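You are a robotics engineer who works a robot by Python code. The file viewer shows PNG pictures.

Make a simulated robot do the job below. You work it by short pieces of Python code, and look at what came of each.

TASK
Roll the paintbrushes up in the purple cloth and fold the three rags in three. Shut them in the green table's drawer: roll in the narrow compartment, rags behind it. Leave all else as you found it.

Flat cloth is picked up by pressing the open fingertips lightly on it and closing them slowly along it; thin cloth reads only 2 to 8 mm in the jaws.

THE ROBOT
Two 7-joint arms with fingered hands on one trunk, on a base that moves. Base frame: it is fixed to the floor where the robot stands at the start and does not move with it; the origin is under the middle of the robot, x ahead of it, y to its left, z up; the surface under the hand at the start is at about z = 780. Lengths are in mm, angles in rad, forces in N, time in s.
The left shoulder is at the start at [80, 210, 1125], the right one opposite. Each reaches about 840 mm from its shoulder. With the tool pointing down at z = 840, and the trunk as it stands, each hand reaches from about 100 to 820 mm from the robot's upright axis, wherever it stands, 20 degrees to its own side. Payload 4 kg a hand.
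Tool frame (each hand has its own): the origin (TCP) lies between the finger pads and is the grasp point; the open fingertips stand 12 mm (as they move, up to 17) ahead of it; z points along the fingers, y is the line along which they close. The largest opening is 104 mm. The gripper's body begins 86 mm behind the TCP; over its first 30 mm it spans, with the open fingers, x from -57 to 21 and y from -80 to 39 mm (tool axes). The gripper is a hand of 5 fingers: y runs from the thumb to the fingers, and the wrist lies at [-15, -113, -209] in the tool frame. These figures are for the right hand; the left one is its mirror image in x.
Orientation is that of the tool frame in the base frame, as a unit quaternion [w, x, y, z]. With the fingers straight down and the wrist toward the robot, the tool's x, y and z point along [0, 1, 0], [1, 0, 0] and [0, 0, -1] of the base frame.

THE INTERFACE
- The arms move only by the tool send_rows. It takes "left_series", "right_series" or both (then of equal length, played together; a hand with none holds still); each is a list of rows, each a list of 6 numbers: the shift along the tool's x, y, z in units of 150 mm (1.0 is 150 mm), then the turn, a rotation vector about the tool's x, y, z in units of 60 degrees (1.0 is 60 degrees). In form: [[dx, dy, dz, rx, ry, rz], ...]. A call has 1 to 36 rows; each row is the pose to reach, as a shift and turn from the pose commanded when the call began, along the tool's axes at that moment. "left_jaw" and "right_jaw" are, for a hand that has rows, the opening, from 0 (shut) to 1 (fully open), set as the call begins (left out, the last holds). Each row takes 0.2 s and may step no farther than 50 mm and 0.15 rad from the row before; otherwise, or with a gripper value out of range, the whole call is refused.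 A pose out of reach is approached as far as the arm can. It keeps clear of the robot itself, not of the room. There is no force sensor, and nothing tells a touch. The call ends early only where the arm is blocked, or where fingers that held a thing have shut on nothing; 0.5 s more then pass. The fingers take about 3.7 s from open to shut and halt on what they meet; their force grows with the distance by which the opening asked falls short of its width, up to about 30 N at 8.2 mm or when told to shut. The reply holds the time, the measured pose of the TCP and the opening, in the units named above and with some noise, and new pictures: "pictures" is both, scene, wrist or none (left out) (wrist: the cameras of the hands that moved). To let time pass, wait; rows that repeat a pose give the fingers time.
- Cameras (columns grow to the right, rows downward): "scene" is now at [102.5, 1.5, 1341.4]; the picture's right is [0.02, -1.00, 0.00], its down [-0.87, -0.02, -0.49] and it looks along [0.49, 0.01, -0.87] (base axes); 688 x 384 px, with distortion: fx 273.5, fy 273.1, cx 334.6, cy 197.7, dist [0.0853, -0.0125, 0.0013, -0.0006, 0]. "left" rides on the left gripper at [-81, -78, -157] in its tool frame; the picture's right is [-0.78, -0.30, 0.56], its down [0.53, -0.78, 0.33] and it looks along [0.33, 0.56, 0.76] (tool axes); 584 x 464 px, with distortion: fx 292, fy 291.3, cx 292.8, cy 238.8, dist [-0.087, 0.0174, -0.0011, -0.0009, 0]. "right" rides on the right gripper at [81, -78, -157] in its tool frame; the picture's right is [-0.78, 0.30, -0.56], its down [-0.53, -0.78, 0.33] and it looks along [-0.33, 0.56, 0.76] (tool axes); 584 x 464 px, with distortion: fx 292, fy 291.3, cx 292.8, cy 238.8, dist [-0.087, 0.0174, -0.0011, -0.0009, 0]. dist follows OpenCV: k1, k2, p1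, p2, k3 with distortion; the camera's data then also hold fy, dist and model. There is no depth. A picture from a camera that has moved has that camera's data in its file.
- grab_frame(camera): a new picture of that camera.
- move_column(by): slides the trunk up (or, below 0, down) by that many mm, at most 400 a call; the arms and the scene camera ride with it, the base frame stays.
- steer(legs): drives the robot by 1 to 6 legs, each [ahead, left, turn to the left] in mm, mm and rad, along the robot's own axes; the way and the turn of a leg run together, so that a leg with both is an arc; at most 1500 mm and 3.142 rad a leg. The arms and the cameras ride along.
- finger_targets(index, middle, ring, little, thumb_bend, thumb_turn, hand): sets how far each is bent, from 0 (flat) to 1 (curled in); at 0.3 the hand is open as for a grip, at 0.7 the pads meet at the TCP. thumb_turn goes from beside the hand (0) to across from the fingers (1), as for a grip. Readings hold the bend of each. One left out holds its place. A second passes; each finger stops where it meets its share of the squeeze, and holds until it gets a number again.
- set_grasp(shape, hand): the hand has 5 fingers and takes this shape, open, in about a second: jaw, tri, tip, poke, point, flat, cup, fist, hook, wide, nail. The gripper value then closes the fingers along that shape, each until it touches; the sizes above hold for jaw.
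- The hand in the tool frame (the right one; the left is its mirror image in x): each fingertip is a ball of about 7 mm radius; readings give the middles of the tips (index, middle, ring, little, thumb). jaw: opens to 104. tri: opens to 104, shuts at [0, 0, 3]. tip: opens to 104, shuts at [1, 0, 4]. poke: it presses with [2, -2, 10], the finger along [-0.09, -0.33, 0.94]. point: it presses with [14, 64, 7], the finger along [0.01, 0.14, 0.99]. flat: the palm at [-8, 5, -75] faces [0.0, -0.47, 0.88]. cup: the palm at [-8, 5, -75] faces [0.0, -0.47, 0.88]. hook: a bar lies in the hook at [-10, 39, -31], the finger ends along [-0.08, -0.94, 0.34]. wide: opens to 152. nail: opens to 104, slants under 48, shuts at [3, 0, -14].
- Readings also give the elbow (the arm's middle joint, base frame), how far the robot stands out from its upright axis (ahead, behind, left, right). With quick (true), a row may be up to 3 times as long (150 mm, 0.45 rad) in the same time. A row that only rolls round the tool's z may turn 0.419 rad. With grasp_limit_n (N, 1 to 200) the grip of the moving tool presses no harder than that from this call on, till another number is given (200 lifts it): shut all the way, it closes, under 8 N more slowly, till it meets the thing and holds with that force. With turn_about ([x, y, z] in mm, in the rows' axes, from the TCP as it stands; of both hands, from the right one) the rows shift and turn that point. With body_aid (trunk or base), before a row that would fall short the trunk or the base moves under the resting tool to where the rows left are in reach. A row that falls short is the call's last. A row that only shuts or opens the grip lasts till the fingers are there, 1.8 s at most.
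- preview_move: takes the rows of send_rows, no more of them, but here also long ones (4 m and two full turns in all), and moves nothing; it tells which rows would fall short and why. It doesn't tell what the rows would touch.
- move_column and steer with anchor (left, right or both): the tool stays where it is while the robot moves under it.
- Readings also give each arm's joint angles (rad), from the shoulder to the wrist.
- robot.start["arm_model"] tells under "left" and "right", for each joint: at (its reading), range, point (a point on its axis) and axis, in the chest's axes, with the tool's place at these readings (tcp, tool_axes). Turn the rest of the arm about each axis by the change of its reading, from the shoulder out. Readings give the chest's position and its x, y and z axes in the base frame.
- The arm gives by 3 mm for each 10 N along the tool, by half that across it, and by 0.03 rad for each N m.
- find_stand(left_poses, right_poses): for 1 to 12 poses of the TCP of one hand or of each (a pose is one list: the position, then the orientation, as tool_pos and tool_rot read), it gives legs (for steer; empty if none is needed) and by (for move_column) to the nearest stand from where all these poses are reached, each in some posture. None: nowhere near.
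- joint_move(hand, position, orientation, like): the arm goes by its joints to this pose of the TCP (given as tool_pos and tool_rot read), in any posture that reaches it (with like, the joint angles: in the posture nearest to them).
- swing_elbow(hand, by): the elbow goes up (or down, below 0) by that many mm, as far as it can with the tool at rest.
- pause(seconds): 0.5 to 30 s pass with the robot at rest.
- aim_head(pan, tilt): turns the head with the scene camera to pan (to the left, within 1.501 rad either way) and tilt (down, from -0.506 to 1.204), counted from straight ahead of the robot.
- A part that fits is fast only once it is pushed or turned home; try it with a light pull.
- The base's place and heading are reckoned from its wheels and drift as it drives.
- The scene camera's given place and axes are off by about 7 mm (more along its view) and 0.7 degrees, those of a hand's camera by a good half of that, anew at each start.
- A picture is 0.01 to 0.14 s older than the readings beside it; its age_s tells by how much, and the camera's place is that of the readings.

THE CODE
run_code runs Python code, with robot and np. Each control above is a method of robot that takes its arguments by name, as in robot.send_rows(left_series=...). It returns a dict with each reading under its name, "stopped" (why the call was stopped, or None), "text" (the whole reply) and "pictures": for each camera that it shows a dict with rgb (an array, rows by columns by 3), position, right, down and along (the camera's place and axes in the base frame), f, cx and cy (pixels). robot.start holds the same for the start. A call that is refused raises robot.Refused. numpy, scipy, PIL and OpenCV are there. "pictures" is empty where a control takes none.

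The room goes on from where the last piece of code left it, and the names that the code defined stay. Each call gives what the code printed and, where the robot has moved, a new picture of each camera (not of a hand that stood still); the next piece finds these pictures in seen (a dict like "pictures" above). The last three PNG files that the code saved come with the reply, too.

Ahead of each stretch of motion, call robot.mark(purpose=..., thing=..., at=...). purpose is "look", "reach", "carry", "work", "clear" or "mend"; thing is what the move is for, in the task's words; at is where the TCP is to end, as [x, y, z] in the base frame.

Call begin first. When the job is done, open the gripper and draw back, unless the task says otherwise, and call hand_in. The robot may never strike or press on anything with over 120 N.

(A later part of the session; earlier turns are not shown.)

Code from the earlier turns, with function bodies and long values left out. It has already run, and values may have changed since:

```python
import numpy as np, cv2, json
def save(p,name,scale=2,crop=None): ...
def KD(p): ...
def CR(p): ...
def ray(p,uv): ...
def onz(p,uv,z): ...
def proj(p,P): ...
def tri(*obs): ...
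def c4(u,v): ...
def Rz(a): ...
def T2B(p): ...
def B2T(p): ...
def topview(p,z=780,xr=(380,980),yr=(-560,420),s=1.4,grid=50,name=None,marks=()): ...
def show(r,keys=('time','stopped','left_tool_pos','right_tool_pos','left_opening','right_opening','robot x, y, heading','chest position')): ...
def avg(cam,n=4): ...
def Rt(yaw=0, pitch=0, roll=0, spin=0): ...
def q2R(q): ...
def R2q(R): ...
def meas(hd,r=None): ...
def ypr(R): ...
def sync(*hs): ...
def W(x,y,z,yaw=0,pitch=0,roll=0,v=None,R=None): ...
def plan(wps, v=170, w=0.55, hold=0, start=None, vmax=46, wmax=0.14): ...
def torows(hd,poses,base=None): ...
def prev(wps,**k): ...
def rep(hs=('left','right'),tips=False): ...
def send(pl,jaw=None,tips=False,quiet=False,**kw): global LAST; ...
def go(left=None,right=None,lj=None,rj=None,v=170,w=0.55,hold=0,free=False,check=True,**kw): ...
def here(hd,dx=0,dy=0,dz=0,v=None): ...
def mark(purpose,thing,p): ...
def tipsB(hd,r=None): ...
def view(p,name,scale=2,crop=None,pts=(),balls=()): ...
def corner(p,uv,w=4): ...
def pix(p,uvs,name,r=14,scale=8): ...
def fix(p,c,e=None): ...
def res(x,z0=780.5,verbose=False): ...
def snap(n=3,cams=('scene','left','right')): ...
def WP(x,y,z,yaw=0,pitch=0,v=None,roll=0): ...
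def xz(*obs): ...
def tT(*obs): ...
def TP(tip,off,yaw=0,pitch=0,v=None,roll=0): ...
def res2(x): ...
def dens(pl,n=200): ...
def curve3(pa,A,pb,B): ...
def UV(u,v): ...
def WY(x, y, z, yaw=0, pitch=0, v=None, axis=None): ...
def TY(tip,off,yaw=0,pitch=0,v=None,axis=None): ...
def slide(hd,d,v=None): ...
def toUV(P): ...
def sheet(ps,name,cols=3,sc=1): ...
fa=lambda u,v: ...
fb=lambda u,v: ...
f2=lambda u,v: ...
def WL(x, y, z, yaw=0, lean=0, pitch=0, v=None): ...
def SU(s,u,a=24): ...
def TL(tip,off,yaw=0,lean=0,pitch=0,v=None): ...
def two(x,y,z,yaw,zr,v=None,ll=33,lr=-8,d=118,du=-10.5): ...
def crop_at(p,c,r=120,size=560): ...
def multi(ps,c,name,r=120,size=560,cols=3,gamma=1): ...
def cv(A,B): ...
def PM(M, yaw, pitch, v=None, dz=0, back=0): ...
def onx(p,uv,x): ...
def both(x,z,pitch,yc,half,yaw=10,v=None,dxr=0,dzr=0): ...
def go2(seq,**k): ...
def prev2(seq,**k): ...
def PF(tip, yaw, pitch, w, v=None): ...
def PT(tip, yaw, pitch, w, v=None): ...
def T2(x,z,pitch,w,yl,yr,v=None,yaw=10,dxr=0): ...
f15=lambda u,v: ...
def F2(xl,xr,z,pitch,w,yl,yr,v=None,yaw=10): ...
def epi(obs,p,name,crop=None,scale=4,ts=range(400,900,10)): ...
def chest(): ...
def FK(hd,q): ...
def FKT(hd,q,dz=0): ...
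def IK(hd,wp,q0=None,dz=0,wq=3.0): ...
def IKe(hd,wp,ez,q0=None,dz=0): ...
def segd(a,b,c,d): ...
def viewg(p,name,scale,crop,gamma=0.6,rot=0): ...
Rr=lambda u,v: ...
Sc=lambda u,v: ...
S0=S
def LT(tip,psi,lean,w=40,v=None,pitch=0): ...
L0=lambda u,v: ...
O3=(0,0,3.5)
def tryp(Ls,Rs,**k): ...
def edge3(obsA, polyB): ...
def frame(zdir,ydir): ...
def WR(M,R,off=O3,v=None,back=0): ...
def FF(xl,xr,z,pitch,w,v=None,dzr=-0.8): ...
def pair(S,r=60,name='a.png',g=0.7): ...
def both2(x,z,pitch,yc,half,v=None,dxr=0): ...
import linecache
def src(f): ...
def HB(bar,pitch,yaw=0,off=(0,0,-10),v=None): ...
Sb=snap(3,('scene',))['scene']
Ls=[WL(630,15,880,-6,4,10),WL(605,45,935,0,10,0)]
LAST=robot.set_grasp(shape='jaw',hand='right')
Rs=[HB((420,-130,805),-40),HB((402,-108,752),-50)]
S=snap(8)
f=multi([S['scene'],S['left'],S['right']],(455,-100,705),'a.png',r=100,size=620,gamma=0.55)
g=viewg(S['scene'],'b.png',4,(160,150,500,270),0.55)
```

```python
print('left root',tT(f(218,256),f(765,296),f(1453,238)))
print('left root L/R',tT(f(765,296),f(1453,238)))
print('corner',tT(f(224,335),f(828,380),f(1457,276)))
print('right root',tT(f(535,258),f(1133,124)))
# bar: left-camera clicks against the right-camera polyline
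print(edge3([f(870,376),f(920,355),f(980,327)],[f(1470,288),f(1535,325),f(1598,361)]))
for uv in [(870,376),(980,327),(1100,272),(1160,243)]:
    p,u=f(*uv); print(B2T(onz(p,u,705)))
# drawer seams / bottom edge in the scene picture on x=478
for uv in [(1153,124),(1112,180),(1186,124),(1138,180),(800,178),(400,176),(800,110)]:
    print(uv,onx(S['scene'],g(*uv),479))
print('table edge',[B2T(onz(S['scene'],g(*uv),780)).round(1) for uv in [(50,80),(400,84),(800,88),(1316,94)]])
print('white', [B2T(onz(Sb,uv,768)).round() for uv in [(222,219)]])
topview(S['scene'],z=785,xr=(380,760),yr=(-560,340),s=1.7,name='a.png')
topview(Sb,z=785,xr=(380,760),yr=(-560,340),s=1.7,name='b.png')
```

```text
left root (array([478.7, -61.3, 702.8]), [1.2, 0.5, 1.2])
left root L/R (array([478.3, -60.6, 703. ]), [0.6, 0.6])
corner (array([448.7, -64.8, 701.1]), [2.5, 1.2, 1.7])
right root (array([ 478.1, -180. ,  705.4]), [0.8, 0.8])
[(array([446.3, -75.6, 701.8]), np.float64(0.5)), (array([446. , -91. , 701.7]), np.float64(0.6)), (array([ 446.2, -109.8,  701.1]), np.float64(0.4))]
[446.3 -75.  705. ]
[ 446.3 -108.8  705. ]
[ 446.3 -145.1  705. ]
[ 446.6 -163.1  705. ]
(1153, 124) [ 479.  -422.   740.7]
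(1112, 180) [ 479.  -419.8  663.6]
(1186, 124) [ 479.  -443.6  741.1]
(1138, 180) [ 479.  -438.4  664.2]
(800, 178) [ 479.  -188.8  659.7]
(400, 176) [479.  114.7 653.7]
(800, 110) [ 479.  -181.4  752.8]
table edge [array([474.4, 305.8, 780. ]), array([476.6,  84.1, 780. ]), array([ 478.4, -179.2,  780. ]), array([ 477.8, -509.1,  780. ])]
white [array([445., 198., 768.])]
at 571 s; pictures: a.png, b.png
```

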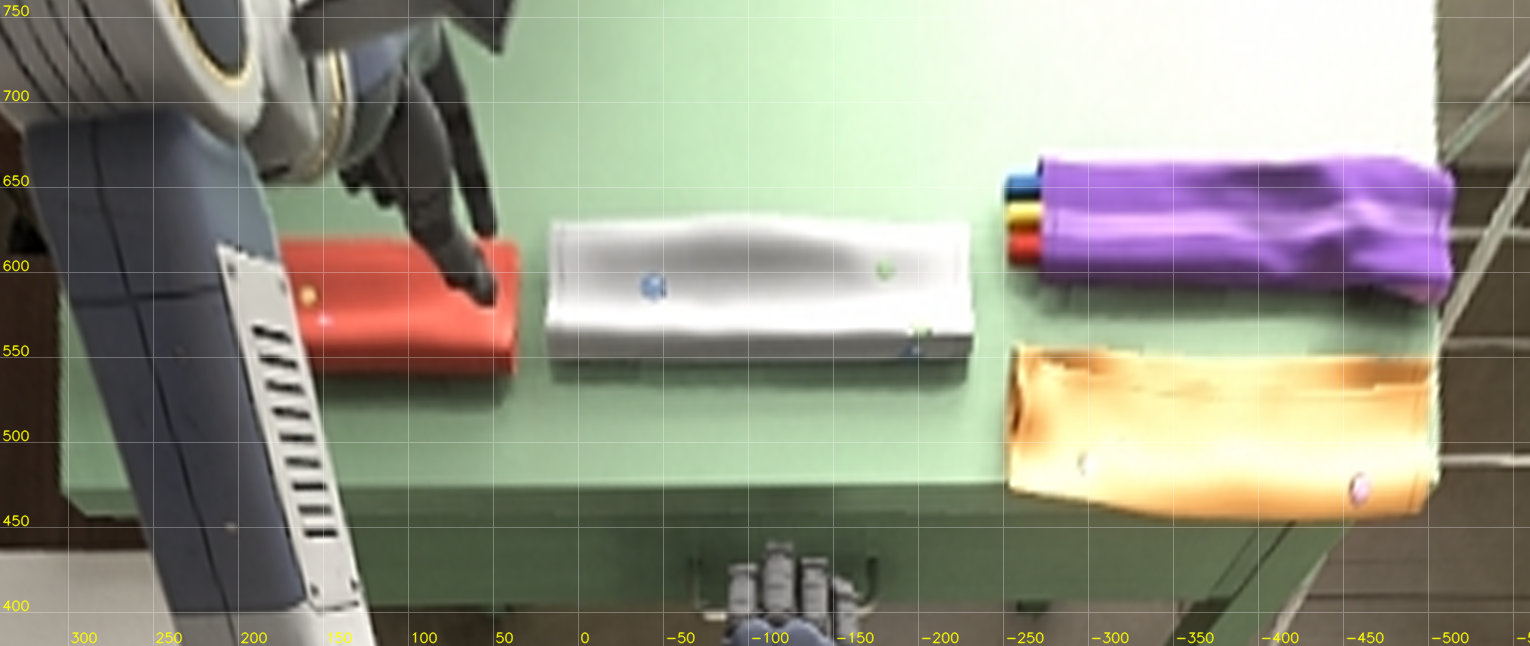

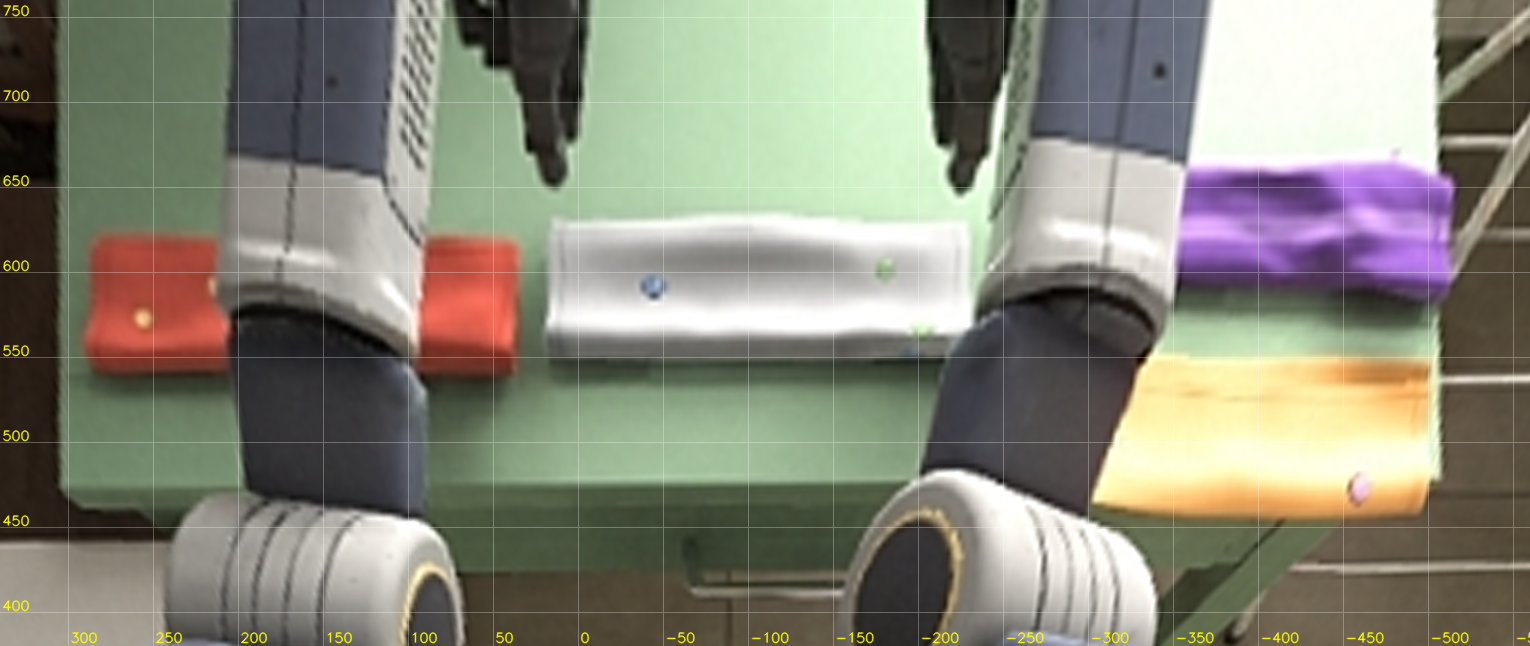

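```python
topview(S['scene'],z=768,xr=(60,560),yr=(-100,420),s=1.8,name='a.png')
topview(S0['scene'] if 'scene' in S0 else Sb,z=768,xr=(60,560),yr=(-100,420),s=1.8,name='b.png')
g=viewg(S['right'],'c.png',4,(0,0,240,330),0.5)
```

```text
at 571 s; pictures: a.png, b.png, c.png
```

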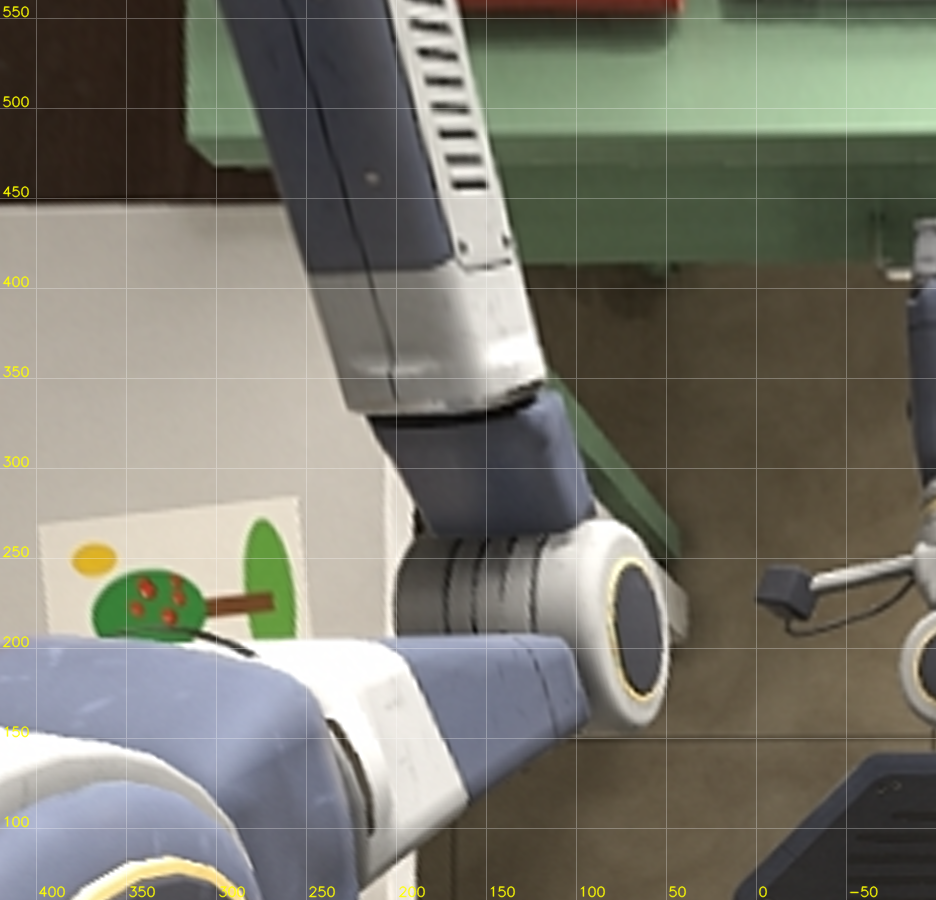

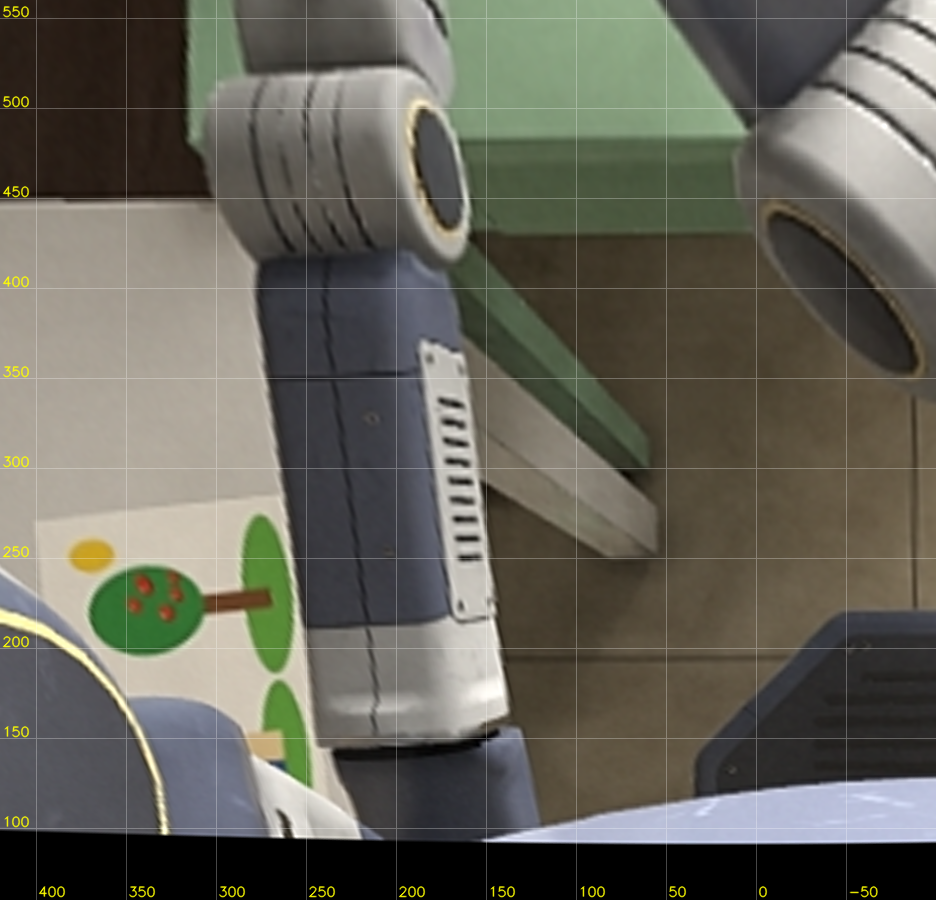

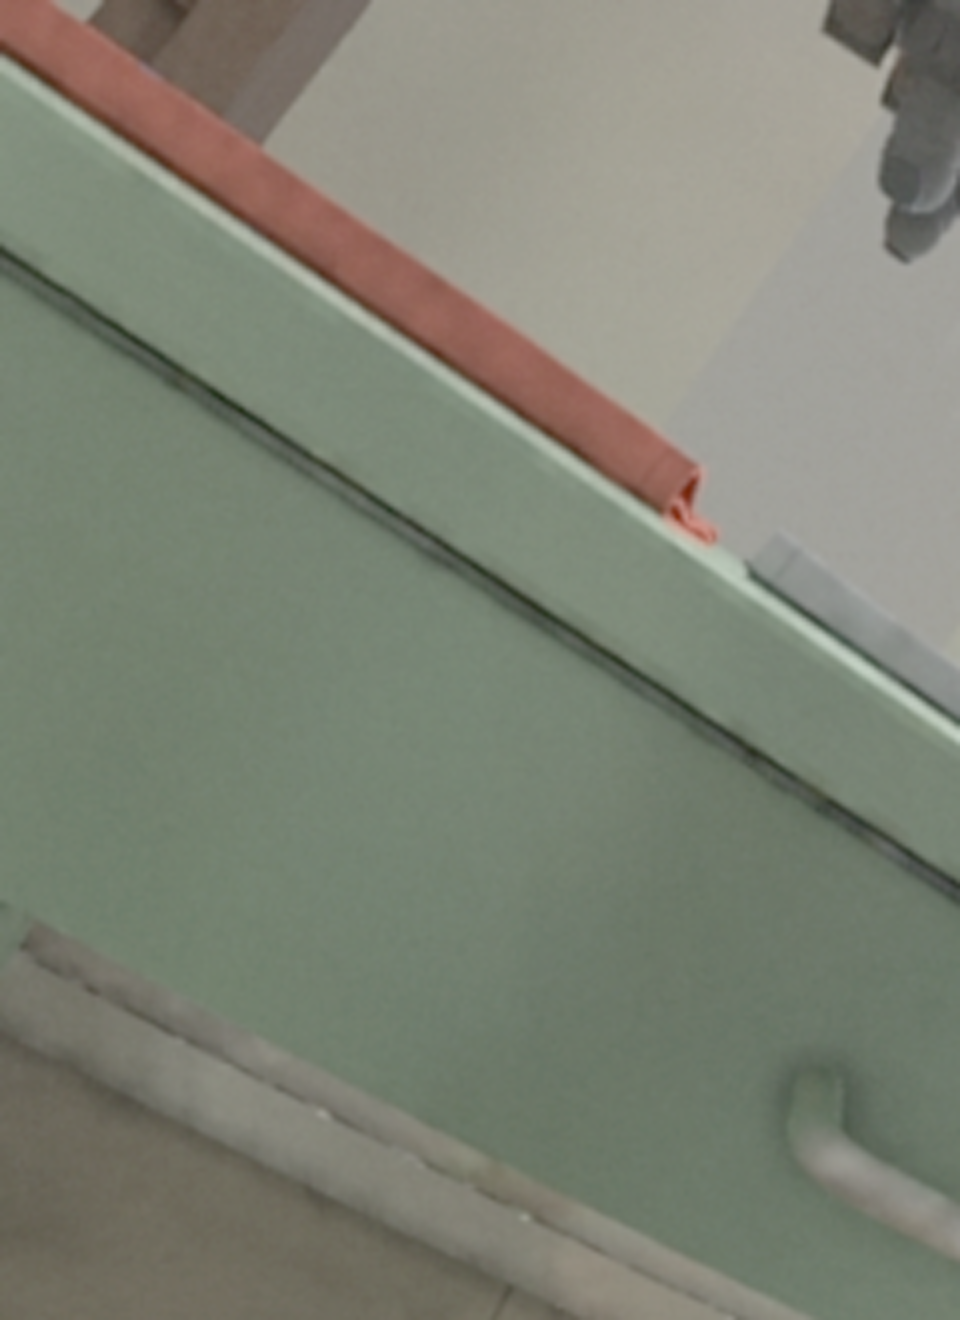

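```python
def ony(p,uv,y):
    d=B2T(ray(p,uv)[0]); o=B2T(p['position']); return o+d*(y-o[1])/d[1]
p,R=meas('right'); tips=np.array(LAST['right_fingertips'])@R.T+p; print(tips)
print('index front',tT(f(302,260),f(1045,358)))
print('middle front',tT(f(368,229),f(1118,318)))
fr=viewg(S['right'],'a.png',6,(260,170,440,370),0.5)
fl=viewg(S['left'],'b.png',8,(500,310,584,430),0.7)
```

```text
[[ 427.9 -101.1  761.4]
 [ 427.4 -119.   762.8]
 [ 425.7 -136.4  765.4]
 [ 418.2 -150.7  774.4]
 [ 394.8 -107.4  723.4]]
index front (array([435.4, -97.4, 773.3]), [0.9, 0.9])
middle front (array([ 439. , -115.8,  783.4]), [3.3, 3.3])
at 571 s; pictures: a.png, b.png
```

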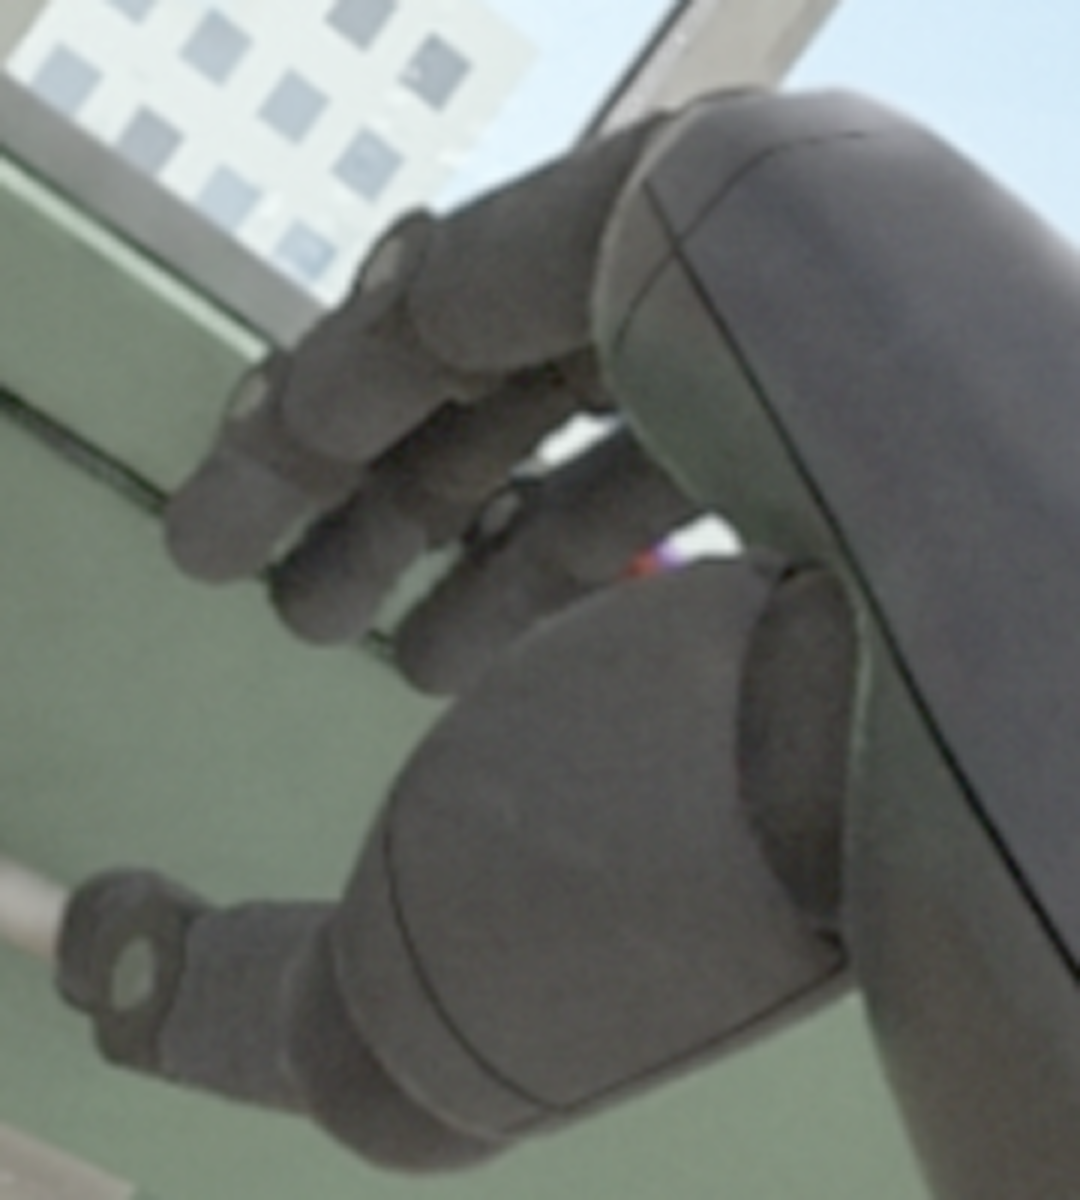

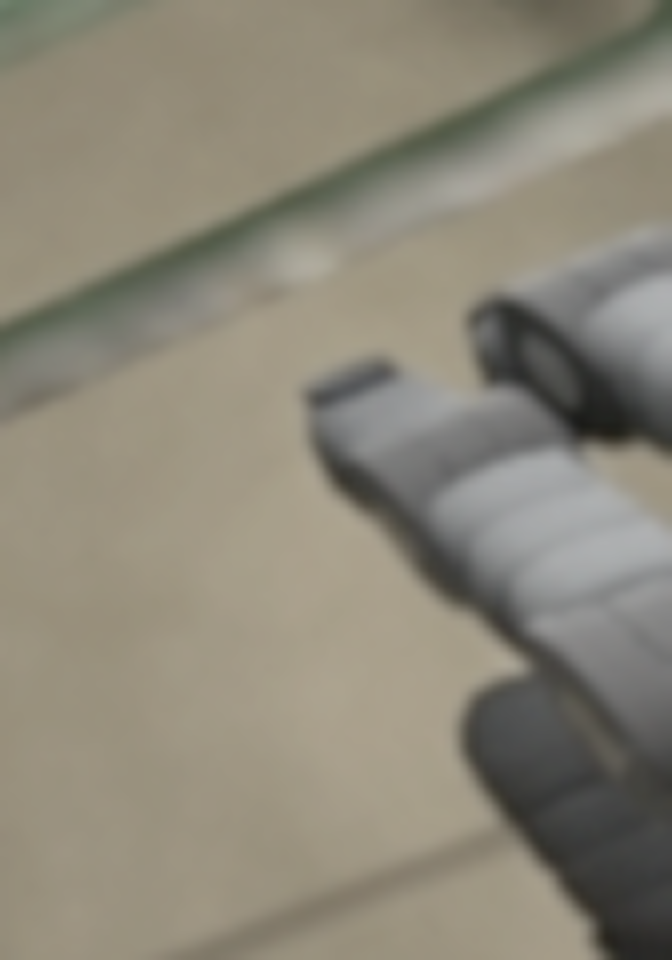

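```python
IT=(6.5,24.2,4.3)
def HI(x,z,v=None,y=-98,pitch=-50): return TL((x,y,z),IT,0,0,pitch,v)
mark('reach','drawer handle',HI(462,699)['p'])
go(right=[HI(455,737,60),HI(462,716,45),HI(462,699,35)])
go(right=[HI(462,699)],rj=0,hold=5,grasp_limit_n=30,tips=True)
S=snap(4); viewg(S['right'],'a.png',4,(150,150,440,400),0.5)
f=multi([S['scene'],S['left']],(455,-110,705),'b.png',r=100,size=620,cols=2,gamma=0.55)
```

```text
t=573.3 
  right pos [ 442.9 -104.1  683. ] ypr [ -0.4 -50.2   0.4] err [-0.2  0.4 -0.2] open 35.7 q [-1.43, 0.07, 0.58, 0.98, -1.97, -0.95, 2.2] elbow [  33. -324.  864.]
t=576.4 
  right pos [ 445.6 -104.6  681.8] ypr [  0.3 -49.9  -0.2] err [ 2.4 -0.1 -1.4] open 12.2 q [-1.42, 0.07, 0.59, 0.99, -1.98, -0.94, 2.19] elbow [  33. -324.  864.]
    tips [[6.0, 16.8, 3.1], [-10.5, 14.0, 2.2], [-28.1, 21.0, 0.2], [-41.9, 24.9, -11.3], [1.5, 9.4, -3.3]] bend [0.64, 0.66, 0.61, 0.58, 0.77, 1.0]
at 576 s; pictures: scene, right, a.png, b.png
```

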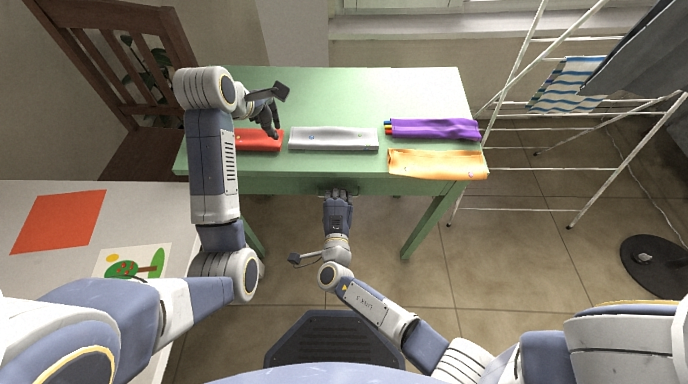

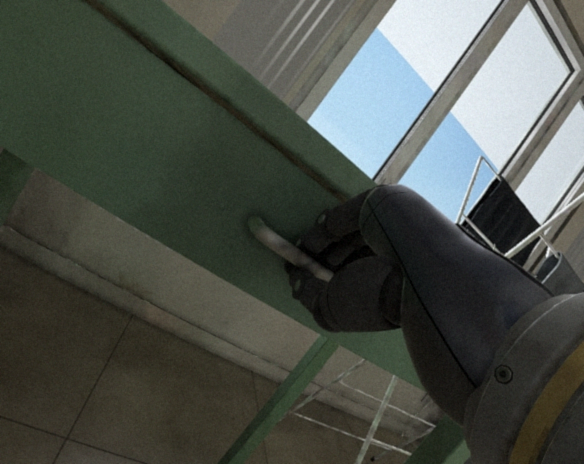

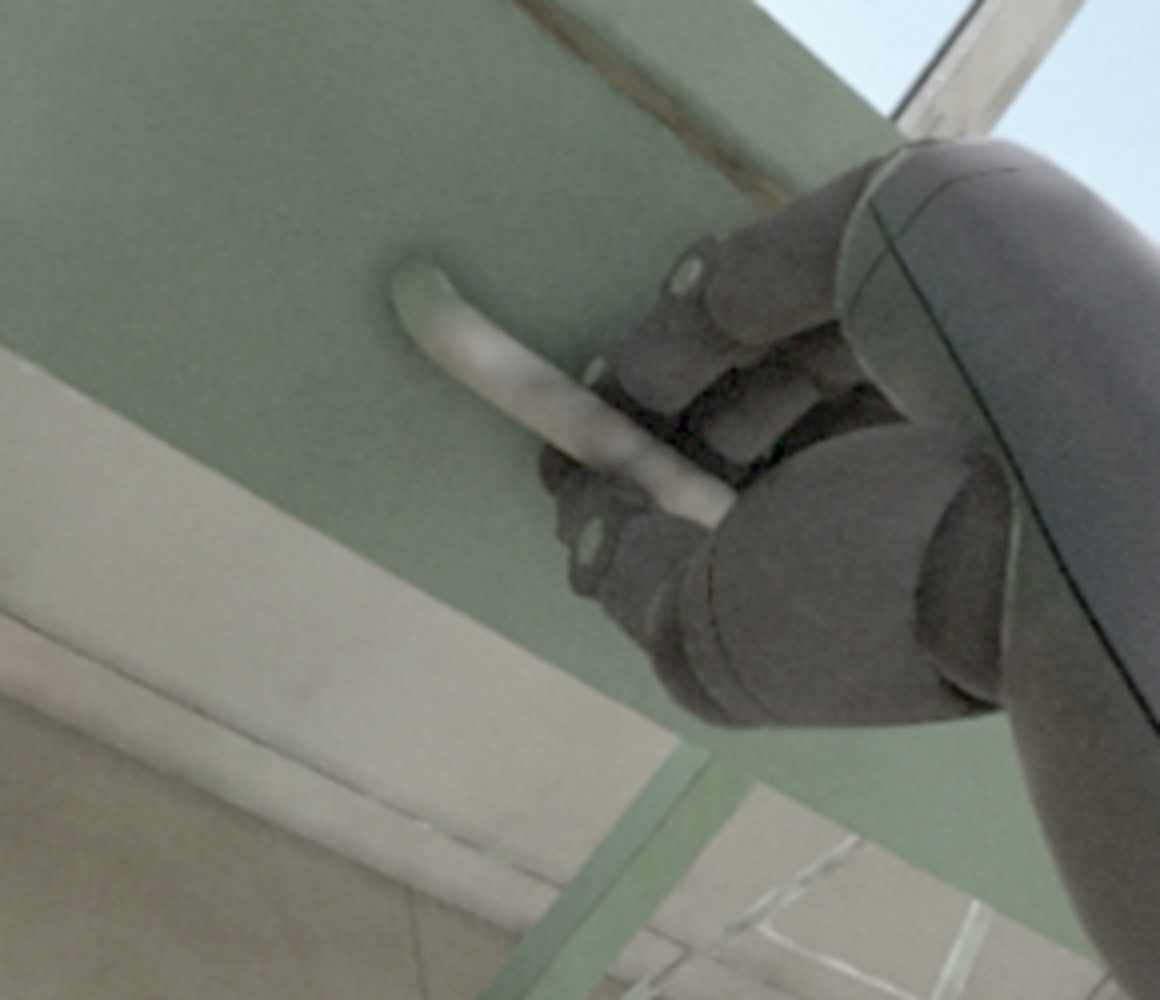

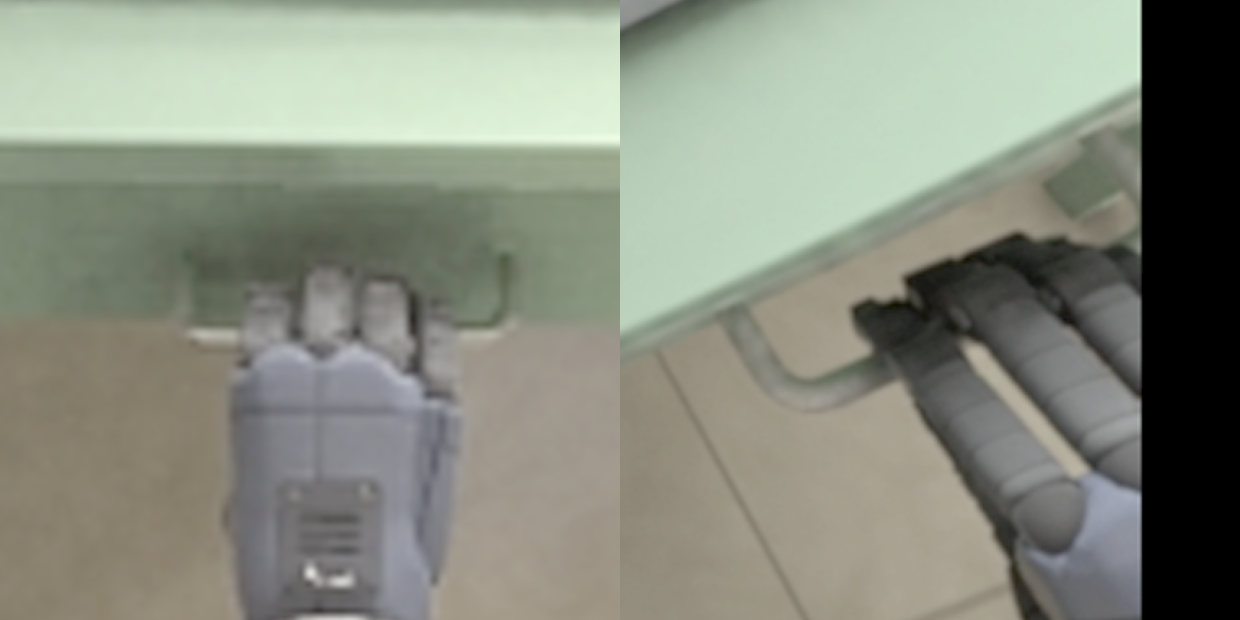

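```python
mark('work','drawer',HI(272,699)['p'])
print(prev({'right':[HI(445,699,25),HI(272,699,70)]})['text'][:60])
go(right=[HI(445,699,22),HI(272,699,70)],tips=True)
S=snap(4); view(S['scene'],'a.png')
```

```text
every row is in reach
right fingertips at the last pose, as 
t=580.3 
  right pos [ 256.5 -105.9  681.7] ypr [  0.1 -49.8  -0.3] err [ 3.4 -1.4 -1.5] open 9.5 q [-1.6, -0.12, -0.06, 1.15, -1.48, -1.62, 2.12] elbow [  46. -386.  869.]
    tips [[6.0, 16.8, 3.1], [-10.8, 13.6, 3.3], [-26.7, 19.6, 0.9], [-43.5, 26.0, -11.6], [1.5, 9.4, -3.3]] bend [0.64, 0.66, 0.61, 0.57, 0.75, 1.0]
at 580 s; pictures: scene, right, a.png
```

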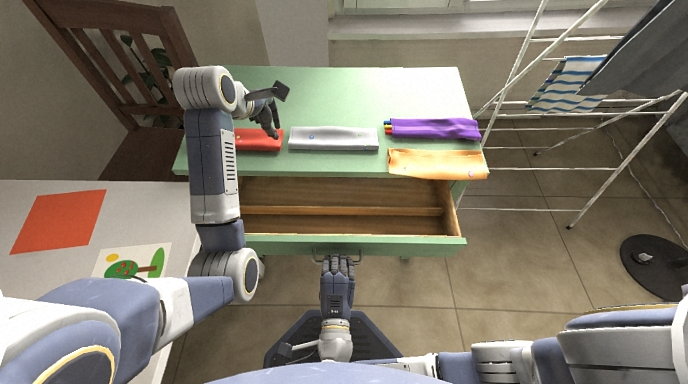

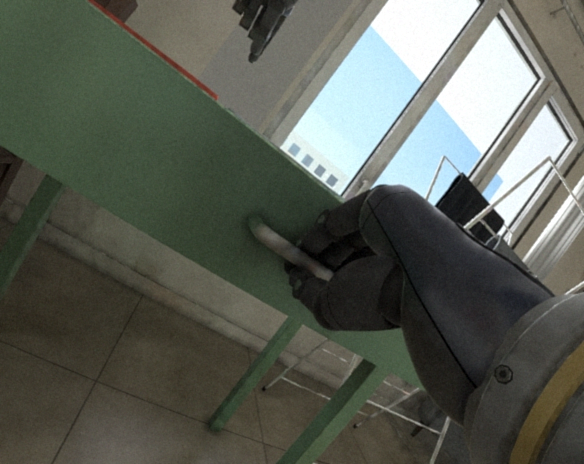

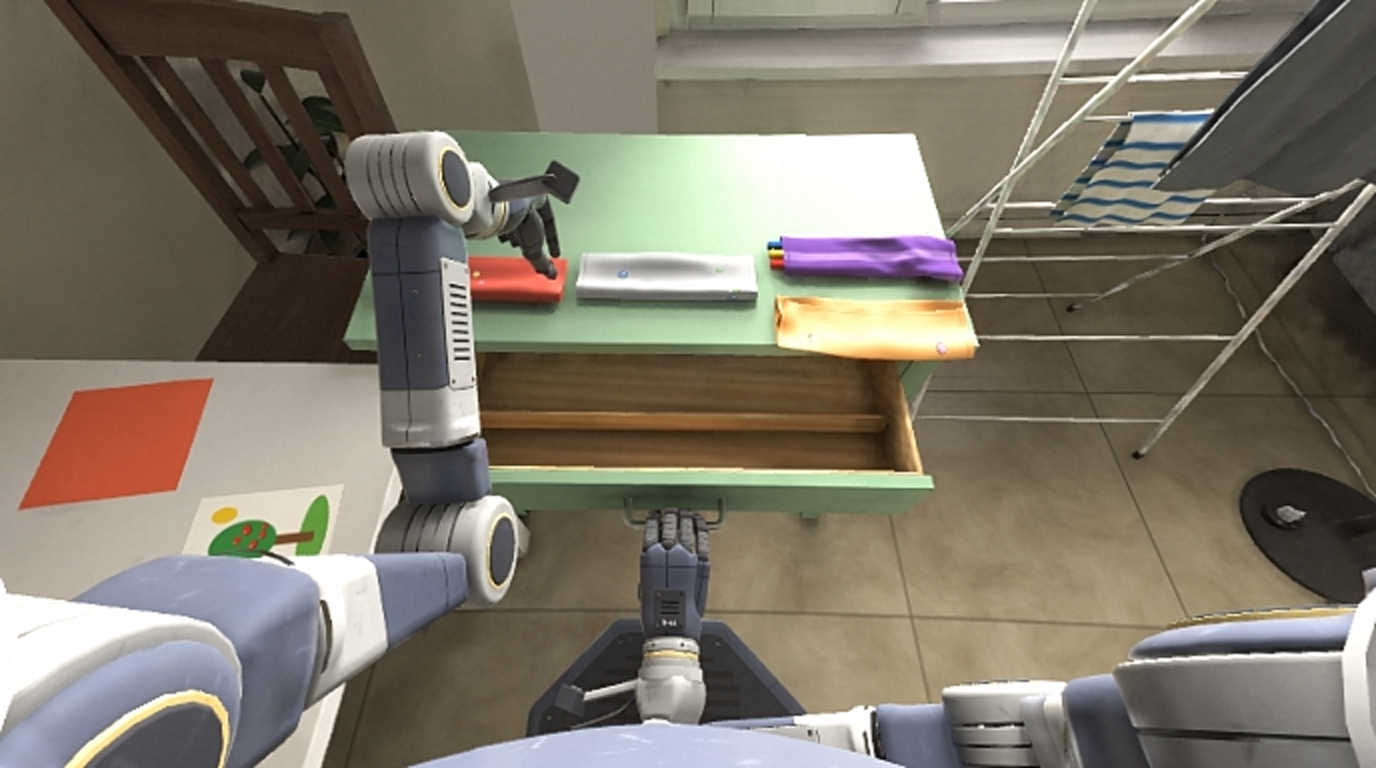

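```python
S=snap(10); S2=S
g=viewg(S['scene'],'a.png',10,(390,165,480,265),0.55)
h=viewg(S['left'],'b.png',3,(200,250,584,464),0.5)
```

```text
at 580 s; pictures: a.png, b.png
```

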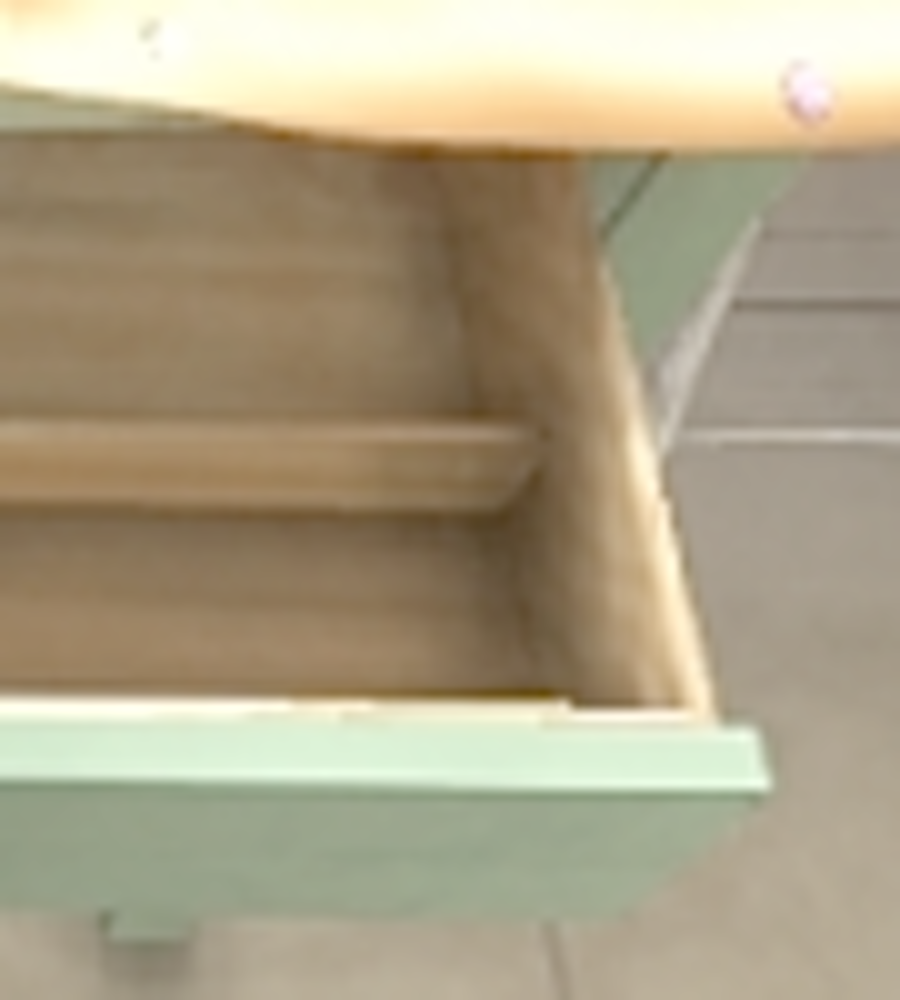

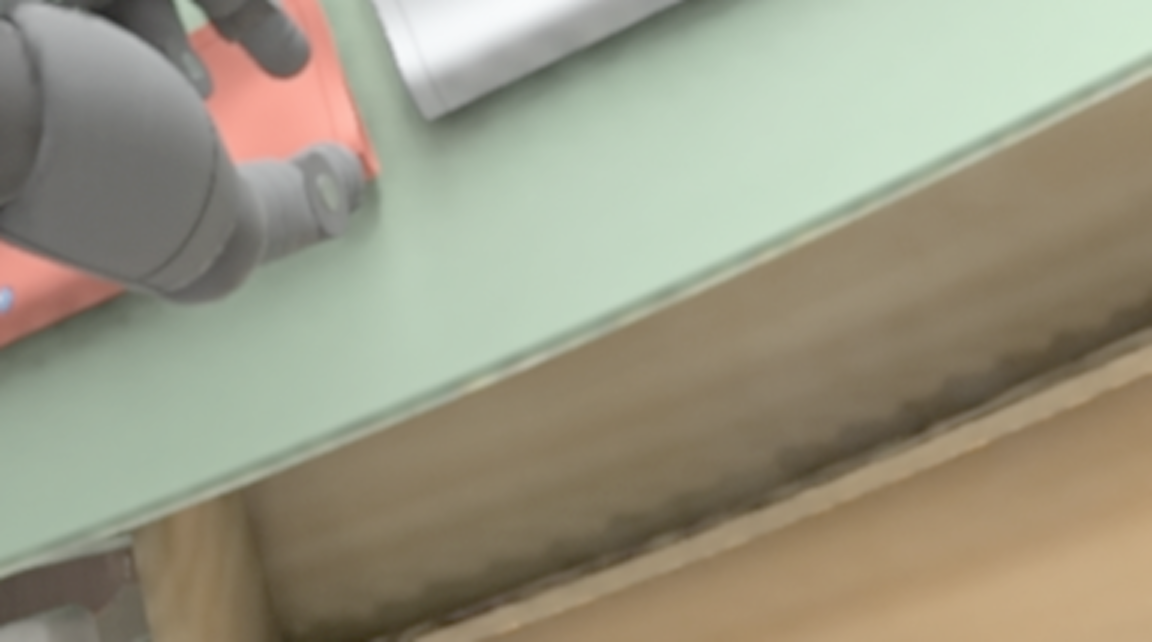

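```python
sc=S['scene']; lf=S['left']
print('front top near corner',onx(sc,g(772,790),479-189))
zt=onx(sc,g(772,790),479-189)[2]
print('front top far corner',B2T(onz(sc,g(755,730),zt)))
for z in (zt,745,740,735):
    print(z,'side top inner',B2T(onz(sc,g(680,700),z)).round(1),B2T(onz(sc,g(625,440),z)).round(1),'outer',B2T(onz(sc,g(712,700),z)).round(1),'inner front',B2T(onz(sc,g(300,698),z)).round(1))
for yw in (-395,-400,-405,-410):
    print(yw,'floor pts',ony(sc,g(445,170),yw).round(1),ony(sc,g(480,410),yw).round(1),ony(sc,g(540,690),yw).round(1),'div foot',ony(sc,g(500,510),yw).round(1),'div top',ony(sc,g(548,440),yw).round(1),ony(sc,g(545,424),yw).round(1))
print('div top edges',edge3([h(800,500),h(1000,418)],[g(-1500,405),g(0,420),g(545,424)]),edge3([h(800,521),h(1000,440)],[g(-1500,425),g(0,440),g(545,444)]))
for z in (665,670,675,680):
    print(z,'left wall foot',B2T(onz(lf,h(245,495),z)).round(1),B2T(onz(lf,h(280,630),z)).round(1),'div rear foot',B2T(onz(lf,h(800,490),z)).round(1))
for z in (745,740,735):
    print(z,'left wall top',B2T(onz(lf,h(165,525),z)).round(1),B2T(onz(lf,h(133,540),z)).round(1))
```

```text
front top near corner [ 290.  -418.6  768.6]
front top far corner [ 304.5 -418.   768.6]
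768.6300618073167 side top inner [ 311.4 -402.7  768.6] [ 379.3 -403.4  768.6] outer [ 311.6 -409.9  768.6] inner front [ 309.6 -315.6  768.6]
745 side top inner [ 320.9 -413.6  745. ] [ 391.4 -414.4  745. ] outer [ 321.1 -421.2  745. ] inner front [ 319.  -323.1  745. ]
740 side top inner [ 322.9 -415.9  740. ] [ 394.  -416.7  740. ] outer [ 323.1 -423.5  740. ] inner front [ 321.  -324.7  740. ]
735 side top inner [ 324.9 -418.3  735. ] [ 396.6 -419.   735. ] outer [ 325.1 -425.9  735. ] inner front [ 323.  -326.4  735. ]
-395 floor pts [ 492.3 -395.   714.4] [ 419.1 -395.   707.5] [ 336.4 -395.   710.9] div foot [ 388.7 -395.   708. ] div top [ 390.8 -395.   745.4] [ 395.3 -395.   745.6]
-400 floor pts [ 500.  -400.   702.4] [ 425.5 -400.   695.3] [ 341.3 -400.   698.8] div foot [ 394.6 -400.   695.8] div top [ 396.7 -400.   733.9] [ 401.3 -400.   734.1]
-405 floor pts [ 507.8 -405.   690.3] [ 431.9 -405.   683.1] [ 346.2 -405.   686.7] div foot [ 400.5 -405.   683.6] div top [ 402.6 -405.   722.4] [ 407.3 -405.   722.6]
-410 floor pts [ 515.5 -410.   678.3] [ 438.4 -410.   670.9] [ 351.1 -410.   674.6] div foot [ 406.3 -410.   671.5] div top [ 408.5 -410.   710.9] [ 413.3 -410.   711.1]
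Traceback (most recent call last):
  File "code233", line 9, in <module>
    print('div top edges',edge3([h(800,500),h(1000,418)],[g(-1500,405),g(0,420),g(545,424)]),edge3([h(800,521),h(1000,440)],[g(-1500,425),g(0,440),g(545,444)]))
                          ~~~~~^^^^^^^^^^^^^^^^^^^^^^^^^^^^^^^^^^^^^^^^^^^^^^^^^^^^^^^^^^^^^
  File "code156", line 8, in edge3
    d=ray(o[0],o[1])[0]; ts=np.arange(100,900,0.5); X=o[0]['position']+ts[:,None]*d
      ~~~^^^^^^^^^^^
  File "code2", line 9, in ray
    K,D=KD(p); uv=np.array(uv,float).reshape(-1,1,2)
        ~~^^^
  File "code2", line 6, in KD
    def KD(p): return np.array([[p['f'],0,p['cx']],[0,p.get('fy',p['f']),p['cy']],[0,0,1.]]), np.array(p.get('dist',np.zeros(5)),float)
                                 ~^^^^^
TypeError: 'float' object is not subscriptable
at 580 s; pictures: none, as the robot has not moved
```

```python
def xz(*obs):
    A=[];b=[]
    for p,uv in obs:
        d=B2T(ray(p,uv)[0]); o=B2T(p['position']); n=np.array([d[2],-d[0]]); n/=np.linalg.norm(n); A.append(n); b.append(n@o[[0,2]])
    return np.linalg.lstsq(np.array(A),np.array(b),rcond=None)[0].round(1)
g2=viewg(sc,'a.png',12,(270,165,350,270),0.55)
g3=viewg(S['right'],'c.png',4,(0,0,300,300),0.5)
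print(B2T(lf['position']),B2T(sc['position']))
```

```text
[ 449.3  -17.4 1044.6] [  66.4 -120.1 1377.4]
at 580 s; pictures: a.png, c.png
```

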